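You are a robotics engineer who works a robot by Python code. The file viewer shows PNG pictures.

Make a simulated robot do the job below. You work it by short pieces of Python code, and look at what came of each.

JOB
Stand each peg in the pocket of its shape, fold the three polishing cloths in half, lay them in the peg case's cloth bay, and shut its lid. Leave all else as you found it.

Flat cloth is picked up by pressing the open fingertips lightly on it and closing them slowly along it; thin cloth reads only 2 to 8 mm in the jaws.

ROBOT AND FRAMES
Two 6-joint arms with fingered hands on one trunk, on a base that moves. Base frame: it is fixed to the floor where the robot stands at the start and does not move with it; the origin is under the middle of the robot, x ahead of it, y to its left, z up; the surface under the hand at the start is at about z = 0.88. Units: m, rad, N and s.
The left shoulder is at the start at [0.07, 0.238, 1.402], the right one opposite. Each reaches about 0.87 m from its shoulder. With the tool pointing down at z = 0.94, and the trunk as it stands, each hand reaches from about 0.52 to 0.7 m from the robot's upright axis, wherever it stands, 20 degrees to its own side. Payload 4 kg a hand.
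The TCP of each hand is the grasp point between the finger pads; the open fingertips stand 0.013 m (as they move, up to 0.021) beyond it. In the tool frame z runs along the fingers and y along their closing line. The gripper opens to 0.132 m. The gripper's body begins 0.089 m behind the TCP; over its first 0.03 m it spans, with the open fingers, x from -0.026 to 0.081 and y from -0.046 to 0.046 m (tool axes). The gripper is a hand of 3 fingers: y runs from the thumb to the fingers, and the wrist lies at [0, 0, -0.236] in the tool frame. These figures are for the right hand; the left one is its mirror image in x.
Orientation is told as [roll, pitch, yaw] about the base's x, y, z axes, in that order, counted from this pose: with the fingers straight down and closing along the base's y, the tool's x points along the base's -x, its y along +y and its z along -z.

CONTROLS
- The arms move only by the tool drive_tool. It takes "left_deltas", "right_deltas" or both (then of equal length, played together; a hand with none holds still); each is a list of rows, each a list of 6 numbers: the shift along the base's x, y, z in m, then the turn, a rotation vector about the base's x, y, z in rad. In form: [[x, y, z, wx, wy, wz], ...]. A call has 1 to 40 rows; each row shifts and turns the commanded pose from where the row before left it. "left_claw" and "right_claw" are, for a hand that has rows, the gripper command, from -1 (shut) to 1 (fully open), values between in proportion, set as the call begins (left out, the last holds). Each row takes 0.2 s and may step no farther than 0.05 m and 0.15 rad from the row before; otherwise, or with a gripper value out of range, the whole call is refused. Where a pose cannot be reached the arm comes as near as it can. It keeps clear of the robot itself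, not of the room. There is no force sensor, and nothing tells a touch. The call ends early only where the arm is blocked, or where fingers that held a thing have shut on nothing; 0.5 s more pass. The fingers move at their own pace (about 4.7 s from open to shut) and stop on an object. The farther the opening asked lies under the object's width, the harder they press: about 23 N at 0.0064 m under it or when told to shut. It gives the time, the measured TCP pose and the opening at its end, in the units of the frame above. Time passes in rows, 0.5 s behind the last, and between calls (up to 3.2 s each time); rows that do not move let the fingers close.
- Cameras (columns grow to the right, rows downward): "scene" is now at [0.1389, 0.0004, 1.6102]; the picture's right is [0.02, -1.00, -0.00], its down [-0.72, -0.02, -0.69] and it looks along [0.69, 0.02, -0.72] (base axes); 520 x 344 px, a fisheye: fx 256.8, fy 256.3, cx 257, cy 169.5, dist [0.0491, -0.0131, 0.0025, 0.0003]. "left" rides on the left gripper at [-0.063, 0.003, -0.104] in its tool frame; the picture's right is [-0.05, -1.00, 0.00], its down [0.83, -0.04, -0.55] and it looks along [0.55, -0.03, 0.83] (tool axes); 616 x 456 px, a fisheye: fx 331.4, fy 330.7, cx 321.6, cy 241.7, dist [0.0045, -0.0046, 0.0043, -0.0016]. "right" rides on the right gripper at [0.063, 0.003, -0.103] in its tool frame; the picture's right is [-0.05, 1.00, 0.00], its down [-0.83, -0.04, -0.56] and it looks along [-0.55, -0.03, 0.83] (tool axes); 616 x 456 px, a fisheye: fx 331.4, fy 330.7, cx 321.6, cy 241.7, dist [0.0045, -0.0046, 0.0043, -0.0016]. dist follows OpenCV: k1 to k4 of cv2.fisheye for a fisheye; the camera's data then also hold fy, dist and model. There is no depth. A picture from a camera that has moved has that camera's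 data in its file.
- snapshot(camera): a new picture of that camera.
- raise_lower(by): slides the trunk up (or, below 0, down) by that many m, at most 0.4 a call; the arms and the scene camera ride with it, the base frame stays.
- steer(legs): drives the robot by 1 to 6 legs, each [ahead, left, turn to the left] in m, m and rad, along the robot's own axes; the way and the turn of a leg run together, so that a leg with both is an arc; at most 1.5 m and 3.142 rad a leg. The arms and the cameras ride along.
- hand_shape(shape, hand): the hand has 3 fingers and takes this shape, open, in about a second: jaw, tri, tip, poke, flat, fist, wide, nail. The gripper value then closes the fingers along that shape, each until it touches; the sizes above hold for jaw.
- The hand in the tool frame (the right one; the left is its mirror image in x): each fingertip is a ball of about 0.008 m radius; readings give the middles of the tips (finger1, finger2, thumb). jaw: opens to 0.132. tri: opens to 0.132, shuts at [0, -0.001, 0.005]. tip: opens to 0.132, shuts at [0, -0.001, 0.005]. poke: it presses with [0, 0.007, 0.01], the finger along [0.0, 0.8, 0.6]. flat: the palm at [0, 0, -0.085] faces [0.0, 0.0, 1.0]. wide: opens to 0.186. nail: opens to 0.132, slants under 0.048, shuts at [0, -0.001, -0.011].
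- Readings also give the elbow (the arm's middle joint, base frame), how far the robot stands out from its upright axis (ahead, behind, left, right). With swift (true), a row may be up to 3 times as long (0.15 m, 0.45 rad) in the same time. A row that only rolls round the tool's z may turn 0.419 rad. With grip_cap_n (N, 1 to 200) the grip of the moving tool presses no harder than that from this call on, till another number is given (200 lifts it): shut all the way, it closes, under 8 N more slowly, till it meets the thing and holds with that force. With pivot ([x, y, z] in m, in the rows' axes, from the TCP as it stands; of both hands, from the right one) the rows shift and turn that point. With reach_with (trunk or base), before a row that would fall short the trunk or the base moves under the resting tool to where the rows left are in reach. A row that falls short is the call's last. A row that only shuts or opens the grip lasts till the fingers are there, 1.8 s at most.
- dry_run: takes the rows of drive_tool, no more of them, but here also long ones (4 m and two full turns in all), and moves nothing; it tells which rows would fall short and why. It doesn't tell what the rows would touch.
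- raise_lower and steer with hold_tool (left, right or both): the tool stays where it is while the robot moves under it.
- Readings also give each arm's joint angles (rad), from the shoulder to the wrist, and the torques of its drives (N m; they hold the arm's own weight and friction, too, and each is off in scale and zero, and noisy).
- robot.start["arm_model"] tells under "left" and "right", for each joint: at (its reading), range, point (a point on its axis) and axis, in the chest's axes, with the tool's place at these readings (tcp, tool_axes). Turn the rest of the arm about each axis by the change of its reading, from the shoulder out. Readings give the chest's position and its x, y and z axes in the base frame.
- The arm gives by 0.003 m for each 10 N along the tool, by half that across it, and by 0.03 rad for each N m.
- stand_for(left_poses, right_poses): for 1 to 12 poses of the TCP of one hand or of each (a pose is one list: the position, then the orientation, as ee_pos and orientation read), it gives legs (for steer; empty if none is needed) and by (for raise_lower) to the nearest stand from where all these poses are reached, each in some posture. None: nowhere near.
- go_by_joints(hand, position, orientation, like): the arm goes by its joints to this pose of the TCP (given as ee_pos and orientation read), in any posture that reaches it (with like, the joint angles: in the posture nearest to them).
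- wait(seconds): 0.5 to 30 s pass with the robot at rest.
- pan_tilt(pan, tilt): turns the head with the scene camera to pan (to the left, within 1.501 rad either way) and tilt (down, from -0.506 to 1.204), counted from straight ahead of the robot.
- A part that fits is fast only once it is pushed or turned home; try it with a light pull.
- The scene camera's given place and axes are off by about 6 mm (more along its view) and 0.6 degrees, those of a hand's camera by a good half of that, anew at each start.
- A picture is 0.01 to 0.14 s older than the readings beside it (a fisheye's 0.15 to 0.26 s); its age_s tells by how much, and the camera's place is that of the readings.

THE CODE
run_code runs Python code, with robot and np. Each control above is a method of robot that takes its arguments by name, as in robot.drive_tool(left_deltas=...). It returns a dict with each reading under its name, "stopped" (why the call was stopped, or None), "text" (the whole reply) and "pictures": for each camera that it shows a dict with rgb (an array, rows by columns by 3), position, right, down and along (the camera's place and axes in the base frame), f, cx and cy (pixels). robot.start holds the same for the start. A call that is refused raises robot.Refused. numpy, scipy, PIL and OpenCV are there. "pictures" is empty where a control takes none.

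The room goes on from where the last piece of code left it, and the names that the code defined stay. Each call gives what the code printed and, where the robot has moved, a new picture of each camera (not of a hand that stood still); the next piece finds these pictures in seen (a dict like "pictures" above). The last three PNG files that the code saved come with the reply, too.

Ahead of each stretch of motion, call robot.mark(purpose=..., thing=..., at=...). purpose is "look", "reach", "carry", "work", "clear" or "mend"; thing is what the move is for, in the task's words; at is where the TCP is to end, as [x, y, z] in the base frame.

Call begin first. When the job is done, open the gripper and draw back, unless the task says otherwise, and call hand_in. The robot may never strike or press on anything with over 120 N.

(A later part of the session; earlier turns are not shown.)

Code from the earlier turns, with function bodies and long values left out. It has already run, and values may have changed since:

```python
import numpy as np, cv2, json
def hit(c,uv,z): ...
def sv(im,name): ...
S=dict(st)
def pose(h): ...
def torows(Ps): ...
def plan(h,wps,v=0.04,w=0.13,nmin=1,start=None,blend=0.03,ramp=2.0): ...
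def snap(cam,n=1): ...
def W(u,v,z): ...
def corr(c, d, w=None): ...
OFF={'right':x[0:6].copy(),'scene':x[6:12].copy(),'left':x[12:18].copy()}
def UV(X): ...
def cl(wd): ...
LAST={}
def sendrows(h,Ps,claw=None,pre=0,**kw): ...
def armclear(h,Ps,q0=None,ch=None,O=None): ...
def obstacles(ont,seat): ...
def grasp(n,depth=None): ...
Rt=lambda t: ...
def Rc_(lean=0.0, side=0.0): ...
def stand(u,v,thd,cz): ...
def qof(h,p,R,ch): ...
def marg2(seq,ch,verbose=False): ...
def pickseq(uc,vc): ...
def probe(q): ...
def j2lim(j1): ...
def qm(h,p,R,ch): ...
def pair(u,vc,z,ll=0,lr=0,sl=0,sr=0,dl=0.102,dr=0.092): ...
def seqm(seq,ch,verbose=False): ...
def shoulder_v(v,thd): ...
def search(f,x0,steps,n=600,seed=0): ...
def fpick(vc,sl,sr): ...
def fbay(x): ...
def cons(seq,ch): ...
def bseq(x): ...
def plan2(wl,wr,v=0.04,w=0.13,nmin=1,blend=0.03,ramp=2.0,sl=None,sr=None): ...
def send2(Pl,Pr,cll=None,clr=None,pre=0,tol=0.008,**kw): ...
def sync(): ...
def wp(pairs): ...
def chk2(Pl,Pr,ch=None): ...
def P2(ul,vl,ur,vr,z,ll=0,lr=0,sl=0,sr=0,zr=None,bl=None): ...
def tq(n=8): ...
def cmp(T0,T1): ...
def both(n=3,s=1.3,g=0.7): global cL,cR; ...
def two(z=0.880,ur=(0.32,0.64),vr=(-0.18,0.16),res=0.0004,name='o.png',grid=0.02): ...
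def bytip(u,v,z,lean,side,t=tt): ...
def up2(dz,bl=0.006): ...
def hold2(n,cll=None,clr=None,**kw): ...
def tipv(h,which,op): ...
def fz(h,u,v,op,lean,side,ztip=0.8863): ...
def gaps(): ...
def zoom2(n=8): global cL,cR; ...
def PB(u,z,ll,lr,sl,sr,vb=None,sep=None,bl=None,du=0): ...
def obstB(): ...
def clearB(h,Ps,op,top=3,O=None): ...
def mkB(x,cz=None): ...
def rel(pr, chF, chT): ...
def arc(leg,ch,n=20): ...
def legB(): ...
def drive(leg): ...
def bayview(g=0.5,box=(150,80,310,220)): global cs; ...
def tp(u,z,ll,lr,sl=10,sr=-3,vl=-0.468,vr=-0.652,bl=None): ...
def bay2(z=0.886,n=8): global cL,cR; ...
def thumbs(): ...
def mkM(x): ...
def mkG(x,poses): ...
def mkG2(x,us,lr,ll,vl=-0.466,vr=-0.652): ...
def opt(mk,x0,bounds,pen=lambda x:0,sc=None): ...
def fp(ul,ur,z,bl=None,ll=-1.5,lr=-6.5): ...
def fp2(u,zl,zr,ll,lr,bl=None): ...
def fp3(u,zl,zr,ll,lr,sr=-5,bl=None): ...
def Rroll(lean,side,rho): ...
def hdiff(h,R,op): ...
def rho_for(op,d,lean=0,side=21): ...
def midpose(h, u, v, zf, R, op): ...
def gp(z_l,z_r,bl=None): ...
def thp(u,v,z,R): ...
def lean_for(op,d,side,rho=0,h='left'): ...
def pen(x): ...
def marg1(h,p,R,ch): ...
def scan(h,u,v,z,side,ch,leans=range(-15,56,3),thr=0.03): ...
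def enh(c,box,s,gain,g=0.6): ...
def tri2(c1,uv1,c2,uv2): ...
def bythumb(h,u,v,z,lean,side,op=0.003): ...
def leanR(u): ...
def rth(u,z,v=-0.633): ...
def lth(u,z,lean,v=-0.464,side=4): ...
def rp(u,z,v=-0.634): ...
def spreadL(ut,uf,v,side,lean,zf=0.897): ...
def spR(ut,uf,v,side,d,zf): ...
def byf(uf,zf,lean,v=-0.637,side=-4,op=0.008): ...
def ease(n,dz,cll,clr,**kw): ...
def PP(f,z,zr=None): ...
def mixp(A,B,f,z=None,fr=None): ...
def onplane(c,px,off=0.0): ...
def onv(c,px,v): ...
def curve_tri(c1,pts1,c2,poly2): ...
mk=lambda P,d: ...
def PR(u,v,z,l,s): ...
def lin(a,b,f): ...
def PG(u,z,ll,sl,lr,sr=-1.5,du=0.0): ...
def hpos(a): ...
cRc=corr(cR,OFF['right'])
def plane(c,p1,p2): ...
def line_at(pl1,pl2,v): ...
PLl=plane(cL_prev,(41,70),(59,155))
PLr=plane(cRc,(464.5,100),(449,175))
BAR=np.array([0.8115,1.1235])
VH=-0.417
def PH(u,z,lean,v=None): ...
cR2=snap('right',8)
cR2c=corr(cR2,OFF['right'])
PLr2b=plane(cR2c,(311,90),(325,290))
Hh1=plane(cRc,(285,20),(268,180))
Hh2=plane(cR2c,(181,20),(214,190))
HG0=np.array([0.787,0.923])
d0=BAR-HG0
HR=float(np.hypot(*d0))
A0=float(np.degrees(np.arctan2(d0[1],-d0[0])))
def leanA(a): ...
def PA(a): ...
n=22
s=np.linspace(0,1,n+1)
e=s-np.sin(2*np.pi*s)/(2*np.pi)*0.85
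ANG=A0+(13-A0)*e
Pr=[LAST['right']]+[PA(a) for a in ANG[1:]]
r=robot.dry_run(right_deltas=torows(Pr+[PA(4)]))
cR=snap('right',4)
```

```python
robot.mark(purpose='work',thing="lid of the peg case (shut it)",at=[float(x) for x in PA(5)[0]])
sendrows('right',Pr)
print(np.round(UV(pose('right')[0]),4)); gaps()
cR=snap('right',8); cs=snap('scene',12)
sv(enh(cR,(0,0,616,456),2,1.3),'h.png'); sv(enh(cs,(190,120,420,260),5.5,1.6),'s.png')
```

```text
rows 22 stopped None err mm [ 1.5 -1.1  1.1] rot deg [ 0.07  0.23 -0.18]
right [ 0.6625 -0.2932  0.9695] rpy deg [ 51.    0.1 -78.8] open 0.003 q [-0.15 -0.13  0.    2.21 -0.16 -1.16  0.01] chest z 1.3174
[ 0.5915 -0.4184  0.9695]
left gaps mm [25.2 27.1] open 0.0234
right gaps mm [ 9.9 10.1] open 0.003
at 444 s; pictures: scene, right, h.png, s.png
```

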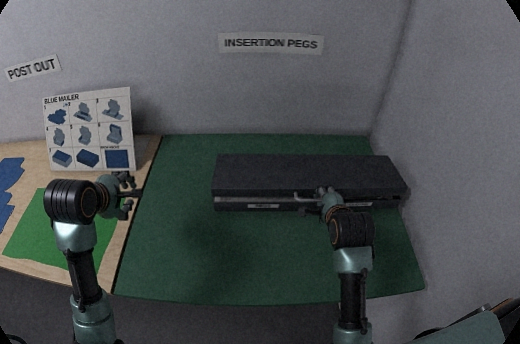

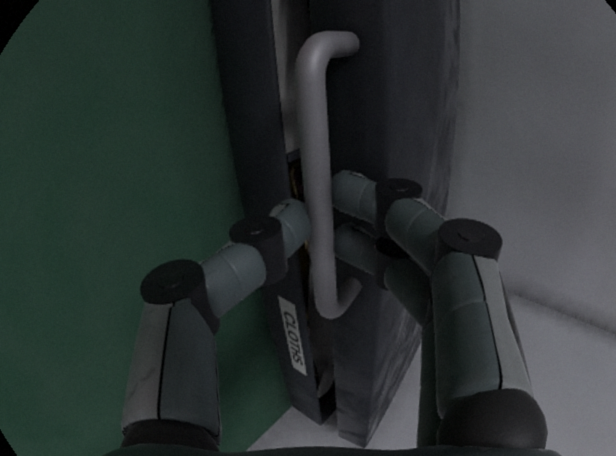

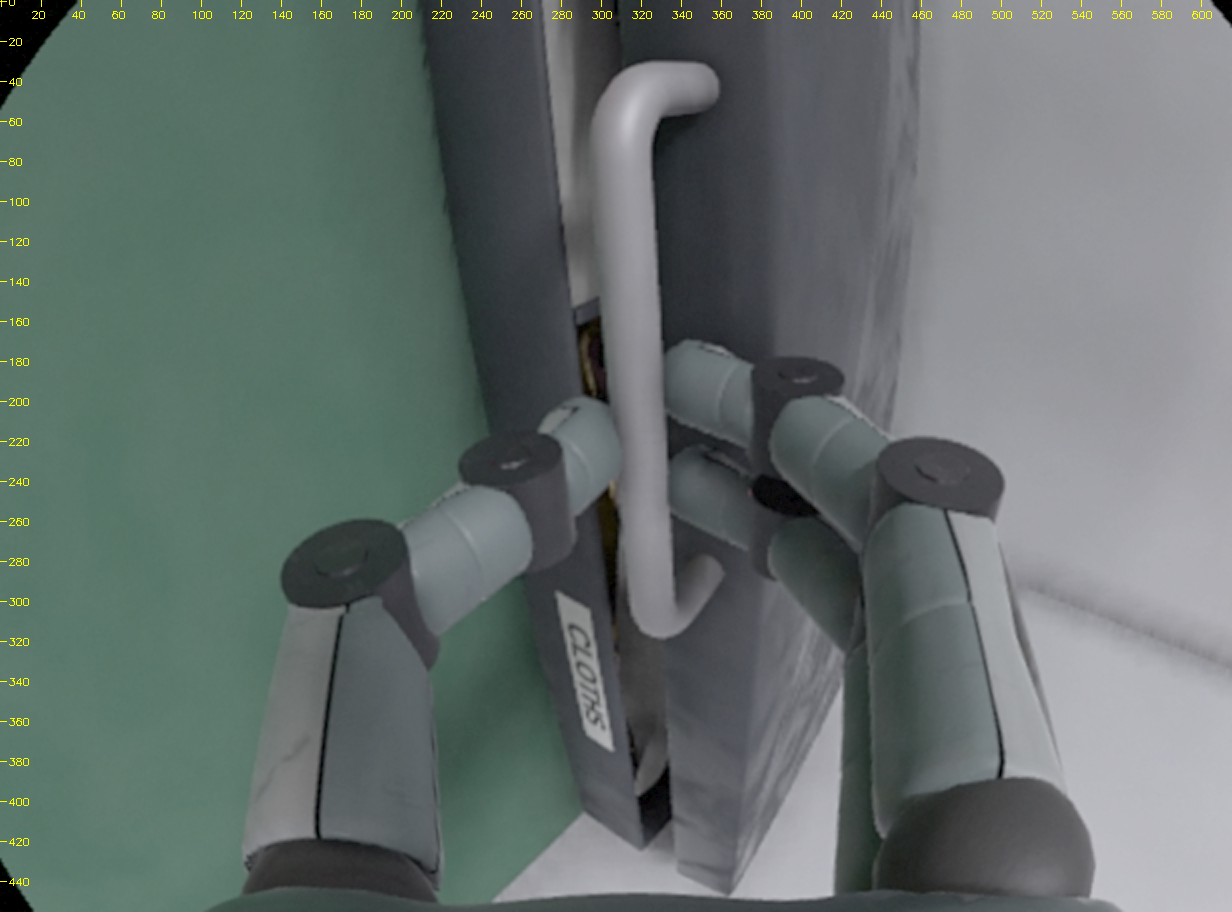

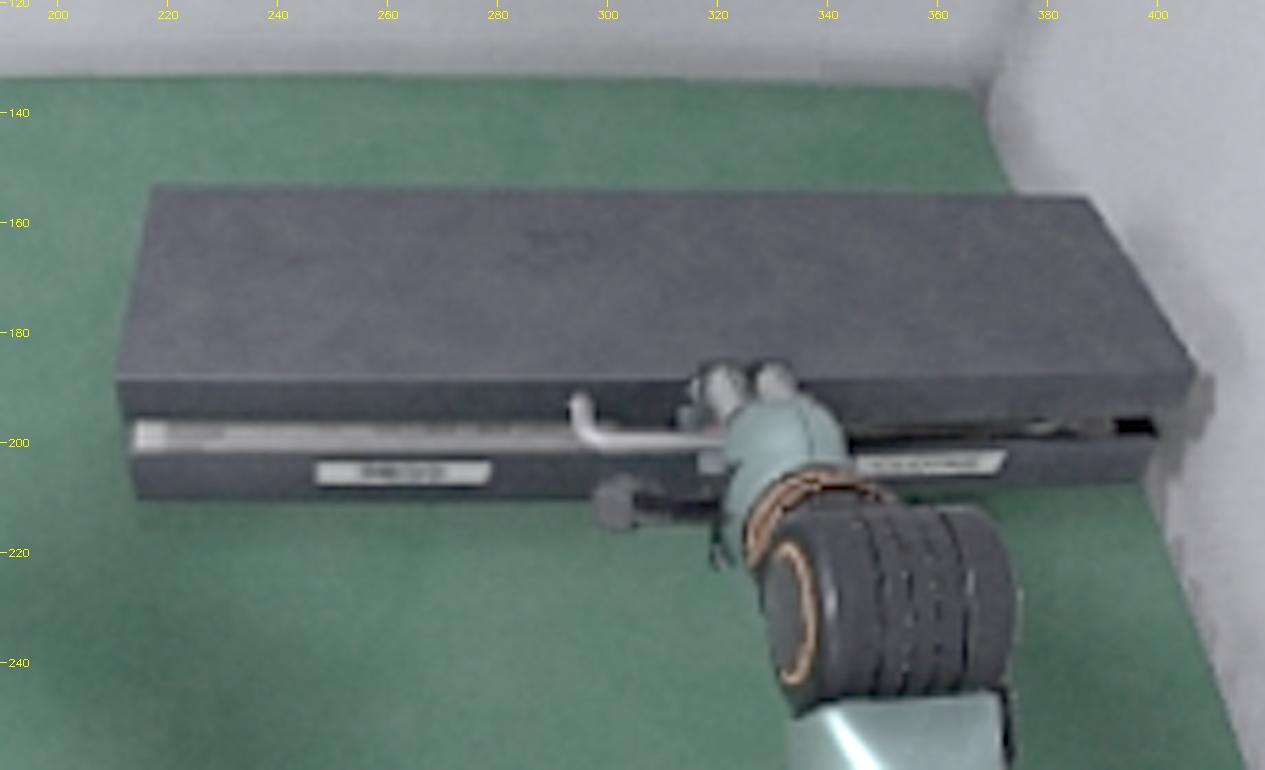

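```python
HR=0.201
Pr=[LAST['right']]+[PA(a) for a in (11.6,9.6,7.6,6.0,4.8,4.1)]
sendrows('right',Pr)
print(np.round(UV(pose('right')[0]),4),np.round(UV(Pr[-1][0]),4)); gaps(); thumbs()
cR=snap('right',8); cs=snap('scene',12)
sv(enh(cR,(150,0,480,456),2.5,1.4),'h.png'); sv(enh(cs,(190,120,420,260),5.5,1.6),'s.png')
```

```text
rows 6 stopped None err mm [ 1.2 -1.   5.9] rot deg [ 0.   -0.61 -0.18]
right [ 0.6586 -0.2938  0.9433] rpy deg [ 52.6  -0.1 -78.8] open 0.0036 q [-0.21 -0.13  0.    2.15 -0.16 -1.02  0.03] chest z 1.3175
[ 0.5875 -0.4182  0.9433] [ 0.5865 -0.417   0.9374]
left gaps mm [25.2 27.1] open 0.0234
right gaps mm [9.4 8.8] open 0.0036
left tips uvz [[0.554, 0.057, 1.0676], [0.5527, 0.0802, 1.0691], [0.5225, 0.0652, 1.0423]]
right tips uvz [[0.6001, -0.4061, 0.9504], [0.6006, -0.4294, 0.9501], [0.585, -0.4185, 0.9341]]
at 446 s; pictures: scene, right, h.png, s.png
```

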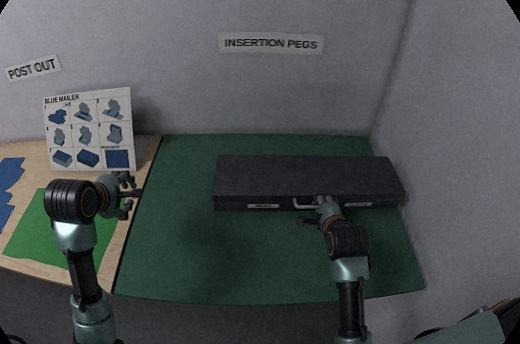

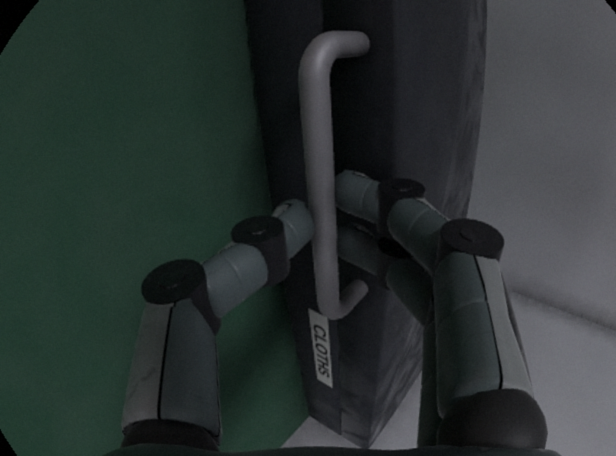

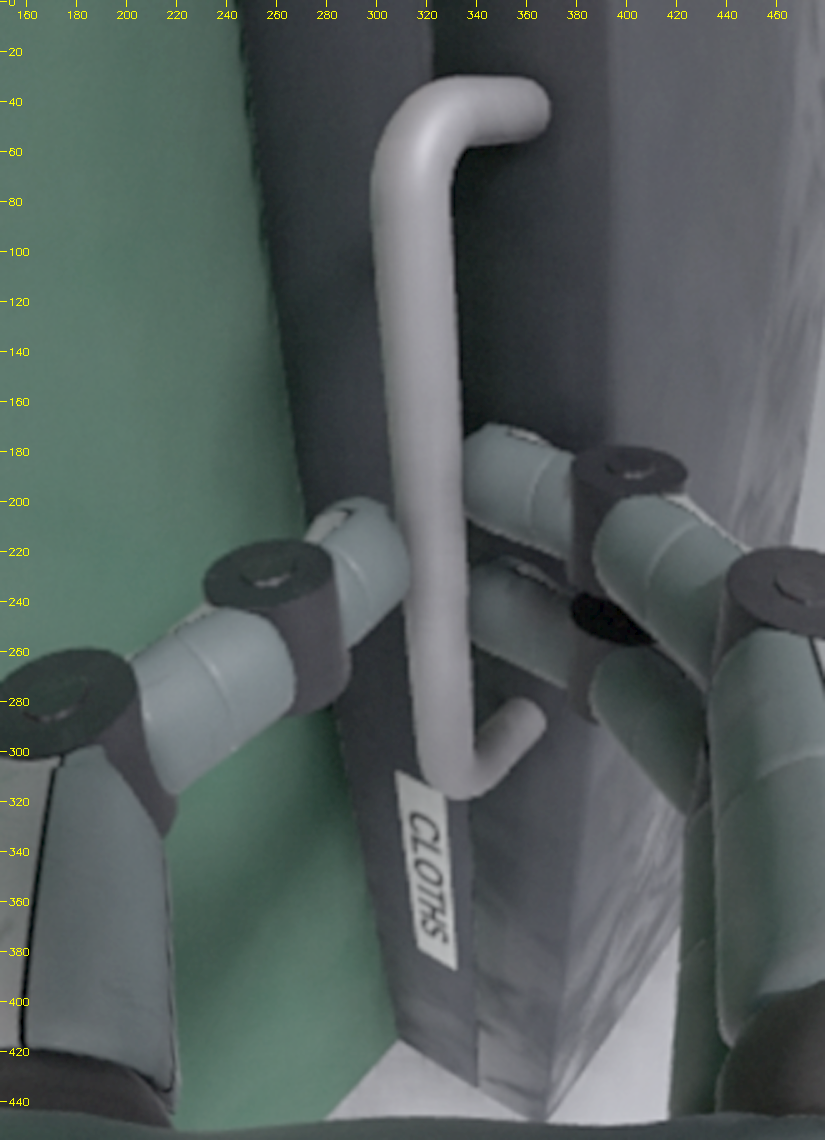

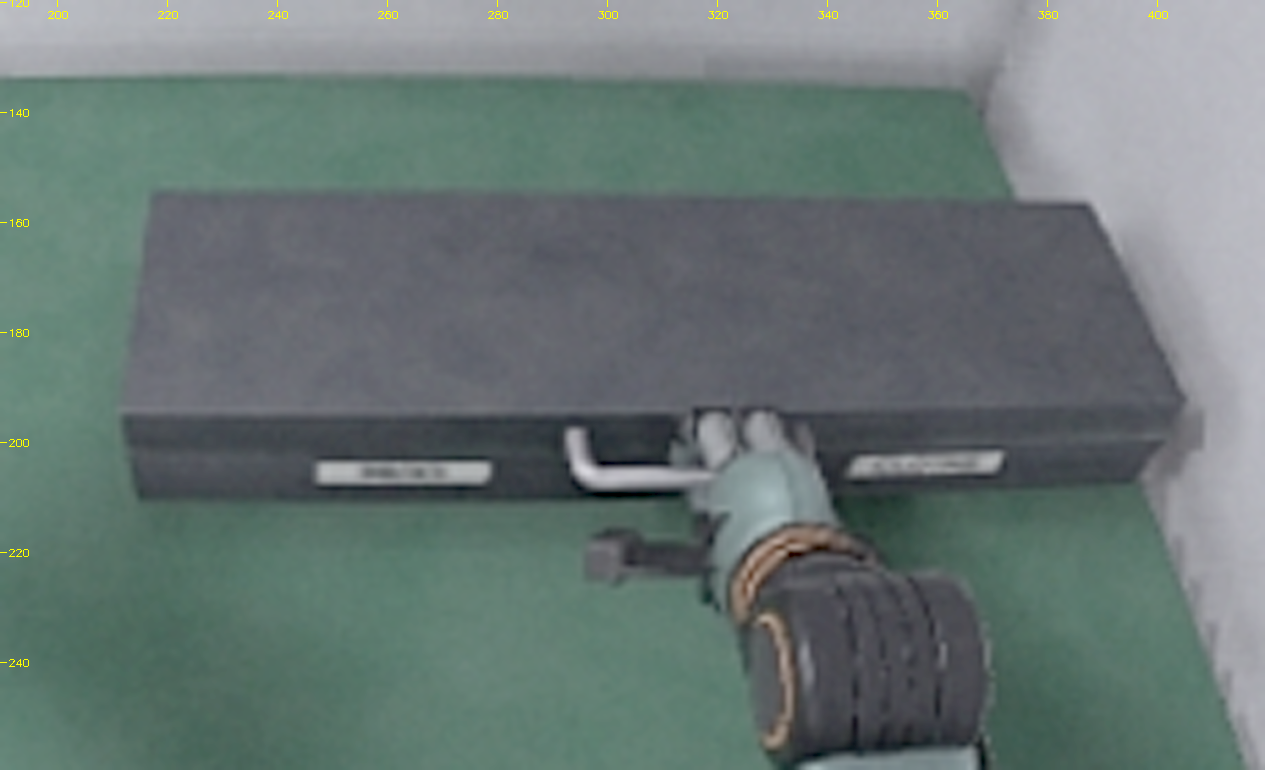

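```python
l=52.0; zt=np.array([np.sin(np.radians(l)),-np.cos(np.radians(l))])
p0=np.array([0.5862,0.9418]); pe=np.array([0.515,1.015])
robot.mark(purpose='clear',thing="handle of the peg case's lid",at=[float(x) for x in W(pe[0],VH-0.02,pe[1])])
Pr=[LAST['right'],PH(0.5863,0.940,l),PH(*p0,l),PH(*p0,l)]
sendrows('right',Pr,cl(0.020),grip_cap_n=8)
gaps(); thumbs()
w=[PH(*(p0-0.03*zt),l),PH(pe[0],pe[1],48,VH-0.02)]
Pr=plan('right',w,v=0.02,w=0.08,blend=0.015,ramp=2.5,start=LAST['right'])
chk2([LAST['left']]*len(Pr),Pr)
r=robot.dry_run(right_deltas=torows(Pr)); print(r['text'][:160])
cR=snap('right',4); sv(enh(cR,(150,0,480,456),2.0,1.4),'h.png')
```

```text
rows 3 stopped None err mm [ 0.3  0.3 -0.9] rot deg [-0.15  0.18 -0.13]
right [ 0.6574 -0.2926  0.9409] rpy deg [ 51.8  -0.1 -78.7] open 0.0208 q [-0.2  -0.13  0.    2.15 -0.16 -1.04  0.03] chest z 1.3174
left gaps mm [25.2 27.1] open 0.0234
right gaps mm [23.7 23.2] open 0.0208
left tips uvz [[0.5542, 0.0572, 1.0676], [0.553, 0.0804, 1.0691], [0.5227, 0.0654, 1.0423]]
right tips uvz [[0.602, -0.4048, 0.9525], [0.6024, -0.429, 0.9511], [0.5783, -0.4164, 0.9228]]
left rows 8 ok True margin 0.19 j7 0.08..0.08 maxstep 0.00 end [ 0.15  0.12  0.    2.32  0.1  -1.74  0.08]
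   j2 margin 0.293  j6 min -1.74  j4 min 2.32
right rows 8 ok True margin 0.00 j7 -0.01..0.03 maxstep 0.07 end [-0.27 -0.08  0.    2.51 -0.11 -1.4   0.01]
   j2 margin 0.030  j6 min -1.40  j4 min 2.14
every row is in reach
right fingertips at the last pose, as now bent (base frame): [[0.605, -0.312, 1.025], [0.609, -0.335, 1.025], [0.582, -0.328, 0.998]]
at 448 s; pictures: scene, right, h.png
```

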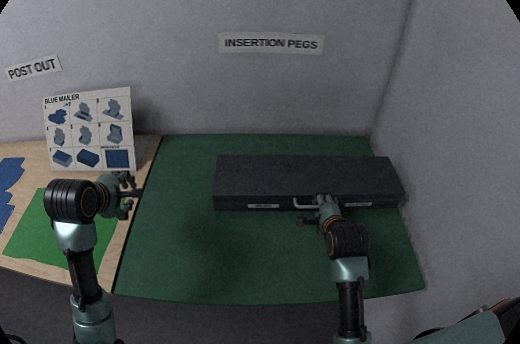

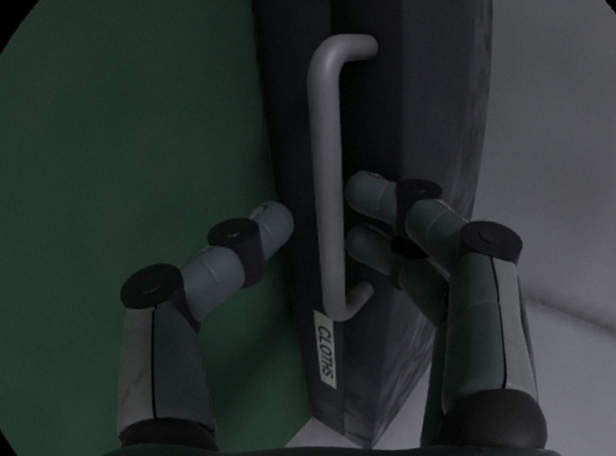

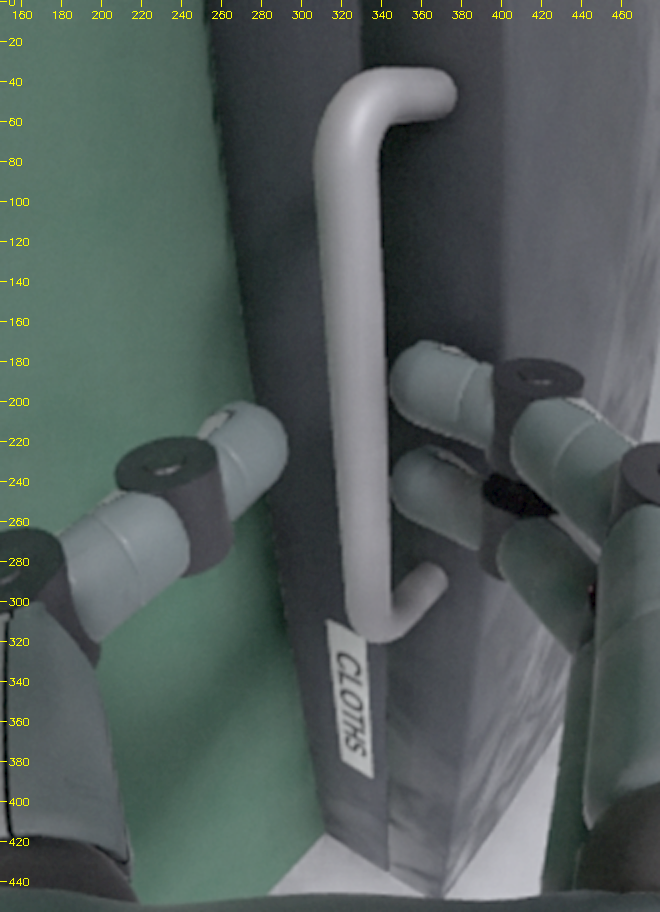

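```python
q=p0-0.03*zt+np.array([0.001,0.003]); pe=np.array([0.525,1.015])
robot.mark(purpose='clear',thing="peg case",at=[float(x) for x in W(pe[0],VH-0.02,pe[1])])
w=[PH(q[0],q[1],l),PH(pe[0],pe[1],42,VH-0.02)]
Pr=plan('right',w,v=0.018,w=0.08,blend=0.015,ramp=2.0,start=LAST['right'])
Pl=[LAST['left']]*len(Pr); chk2(Pl,Pr)
send2(Pl,Pr,cl(0.07),cl(0.07))
cR=snap('right',8); cs=snap('scene',16); cL=snap('left',4)
sv(enh(cR,(0,0,616,456),2,1.4),'h.png'); sv(enh(cs,(0,40,460,320),3.2,1.4),'s.png')
print(S['left_opening'],S['right_opening'])
```

```text
left rows 8 ok True margin 0.19 j7 0.08..0.08 maxstep 0.00 end [ 0.15  0.12  0.    2.32  0.1  -1.74  0.08]
   j2 margin 0.293  j6 min -1.74  j4 min 2.32
right rows 8 ok True margin 0.05 j7 -0.01..0.04 maxstep 0.11 end [-0.14 -0.04  0.    2.46 -0.09 -1.59  0.04]
   j2 margin 0.032  j6 min -1.59  j4 min 2.14
rows 8 stopped None t 449.7
  left uvz [0.5356 0.0669 1.0593] err mm [-0.1 -0.1  0.1] rot [0. 0. 0.] open 0.07 q [ 0.15  0.13  0.    2.33  0.12 -1.75  0.09]
  right uvz [ 0.5249 -0.4376  1.0147] err mm [-0.1 -0.6 -0.3] rot [-0.14  0.09 -0.01] open 0.069 q [-0.15 -0.05  0.    2.48 -0.1  -1.59  0.03]
0.07 0.069
at 450 s; pictures: scene, right, left, h.png, s.png
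```

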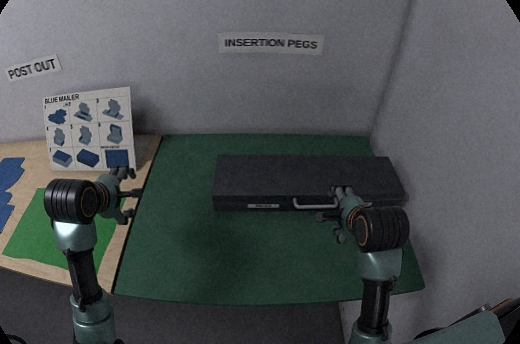

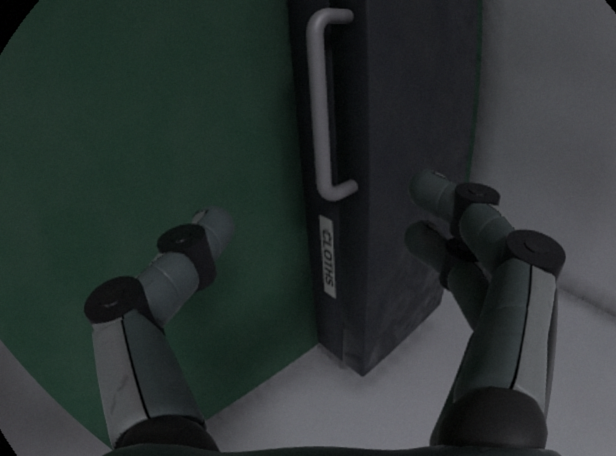

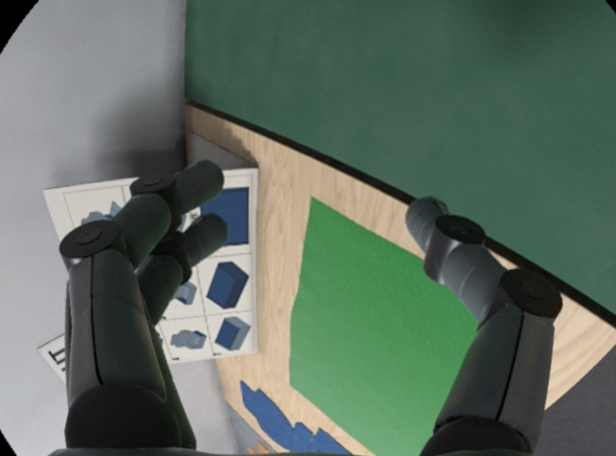

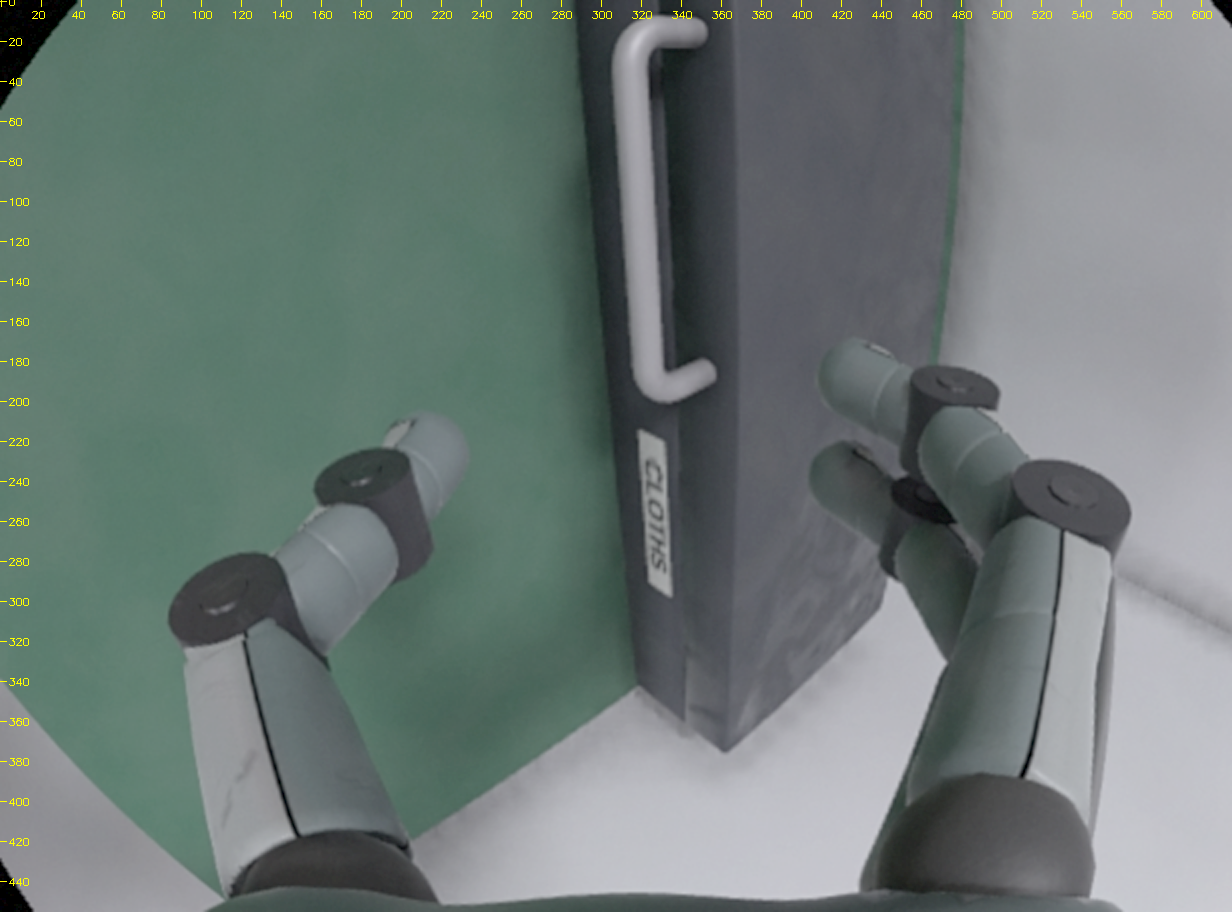

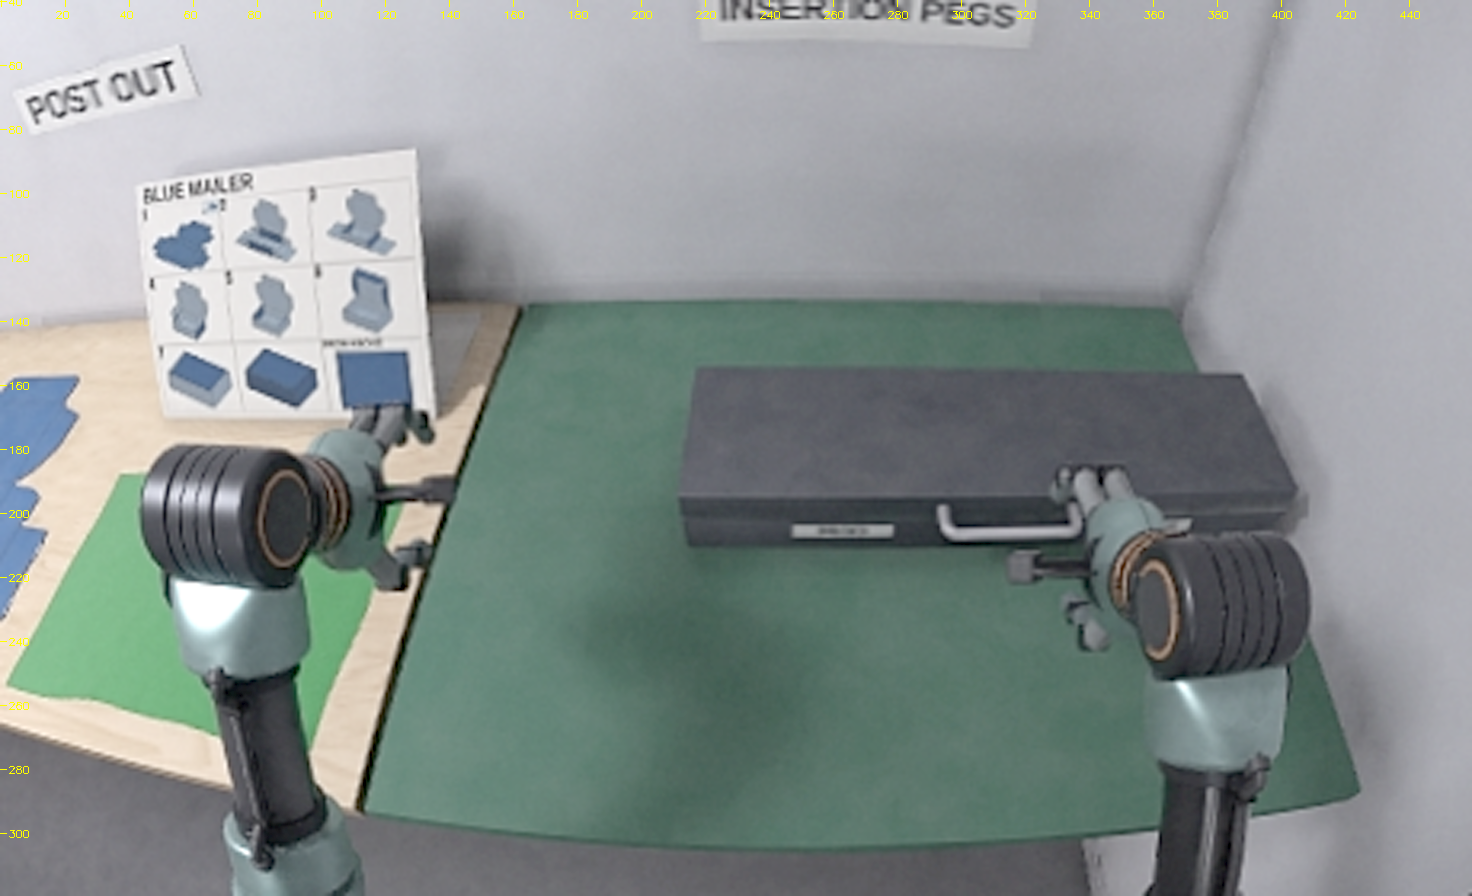

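Request:
hand_in()

```text
Handed in.
```

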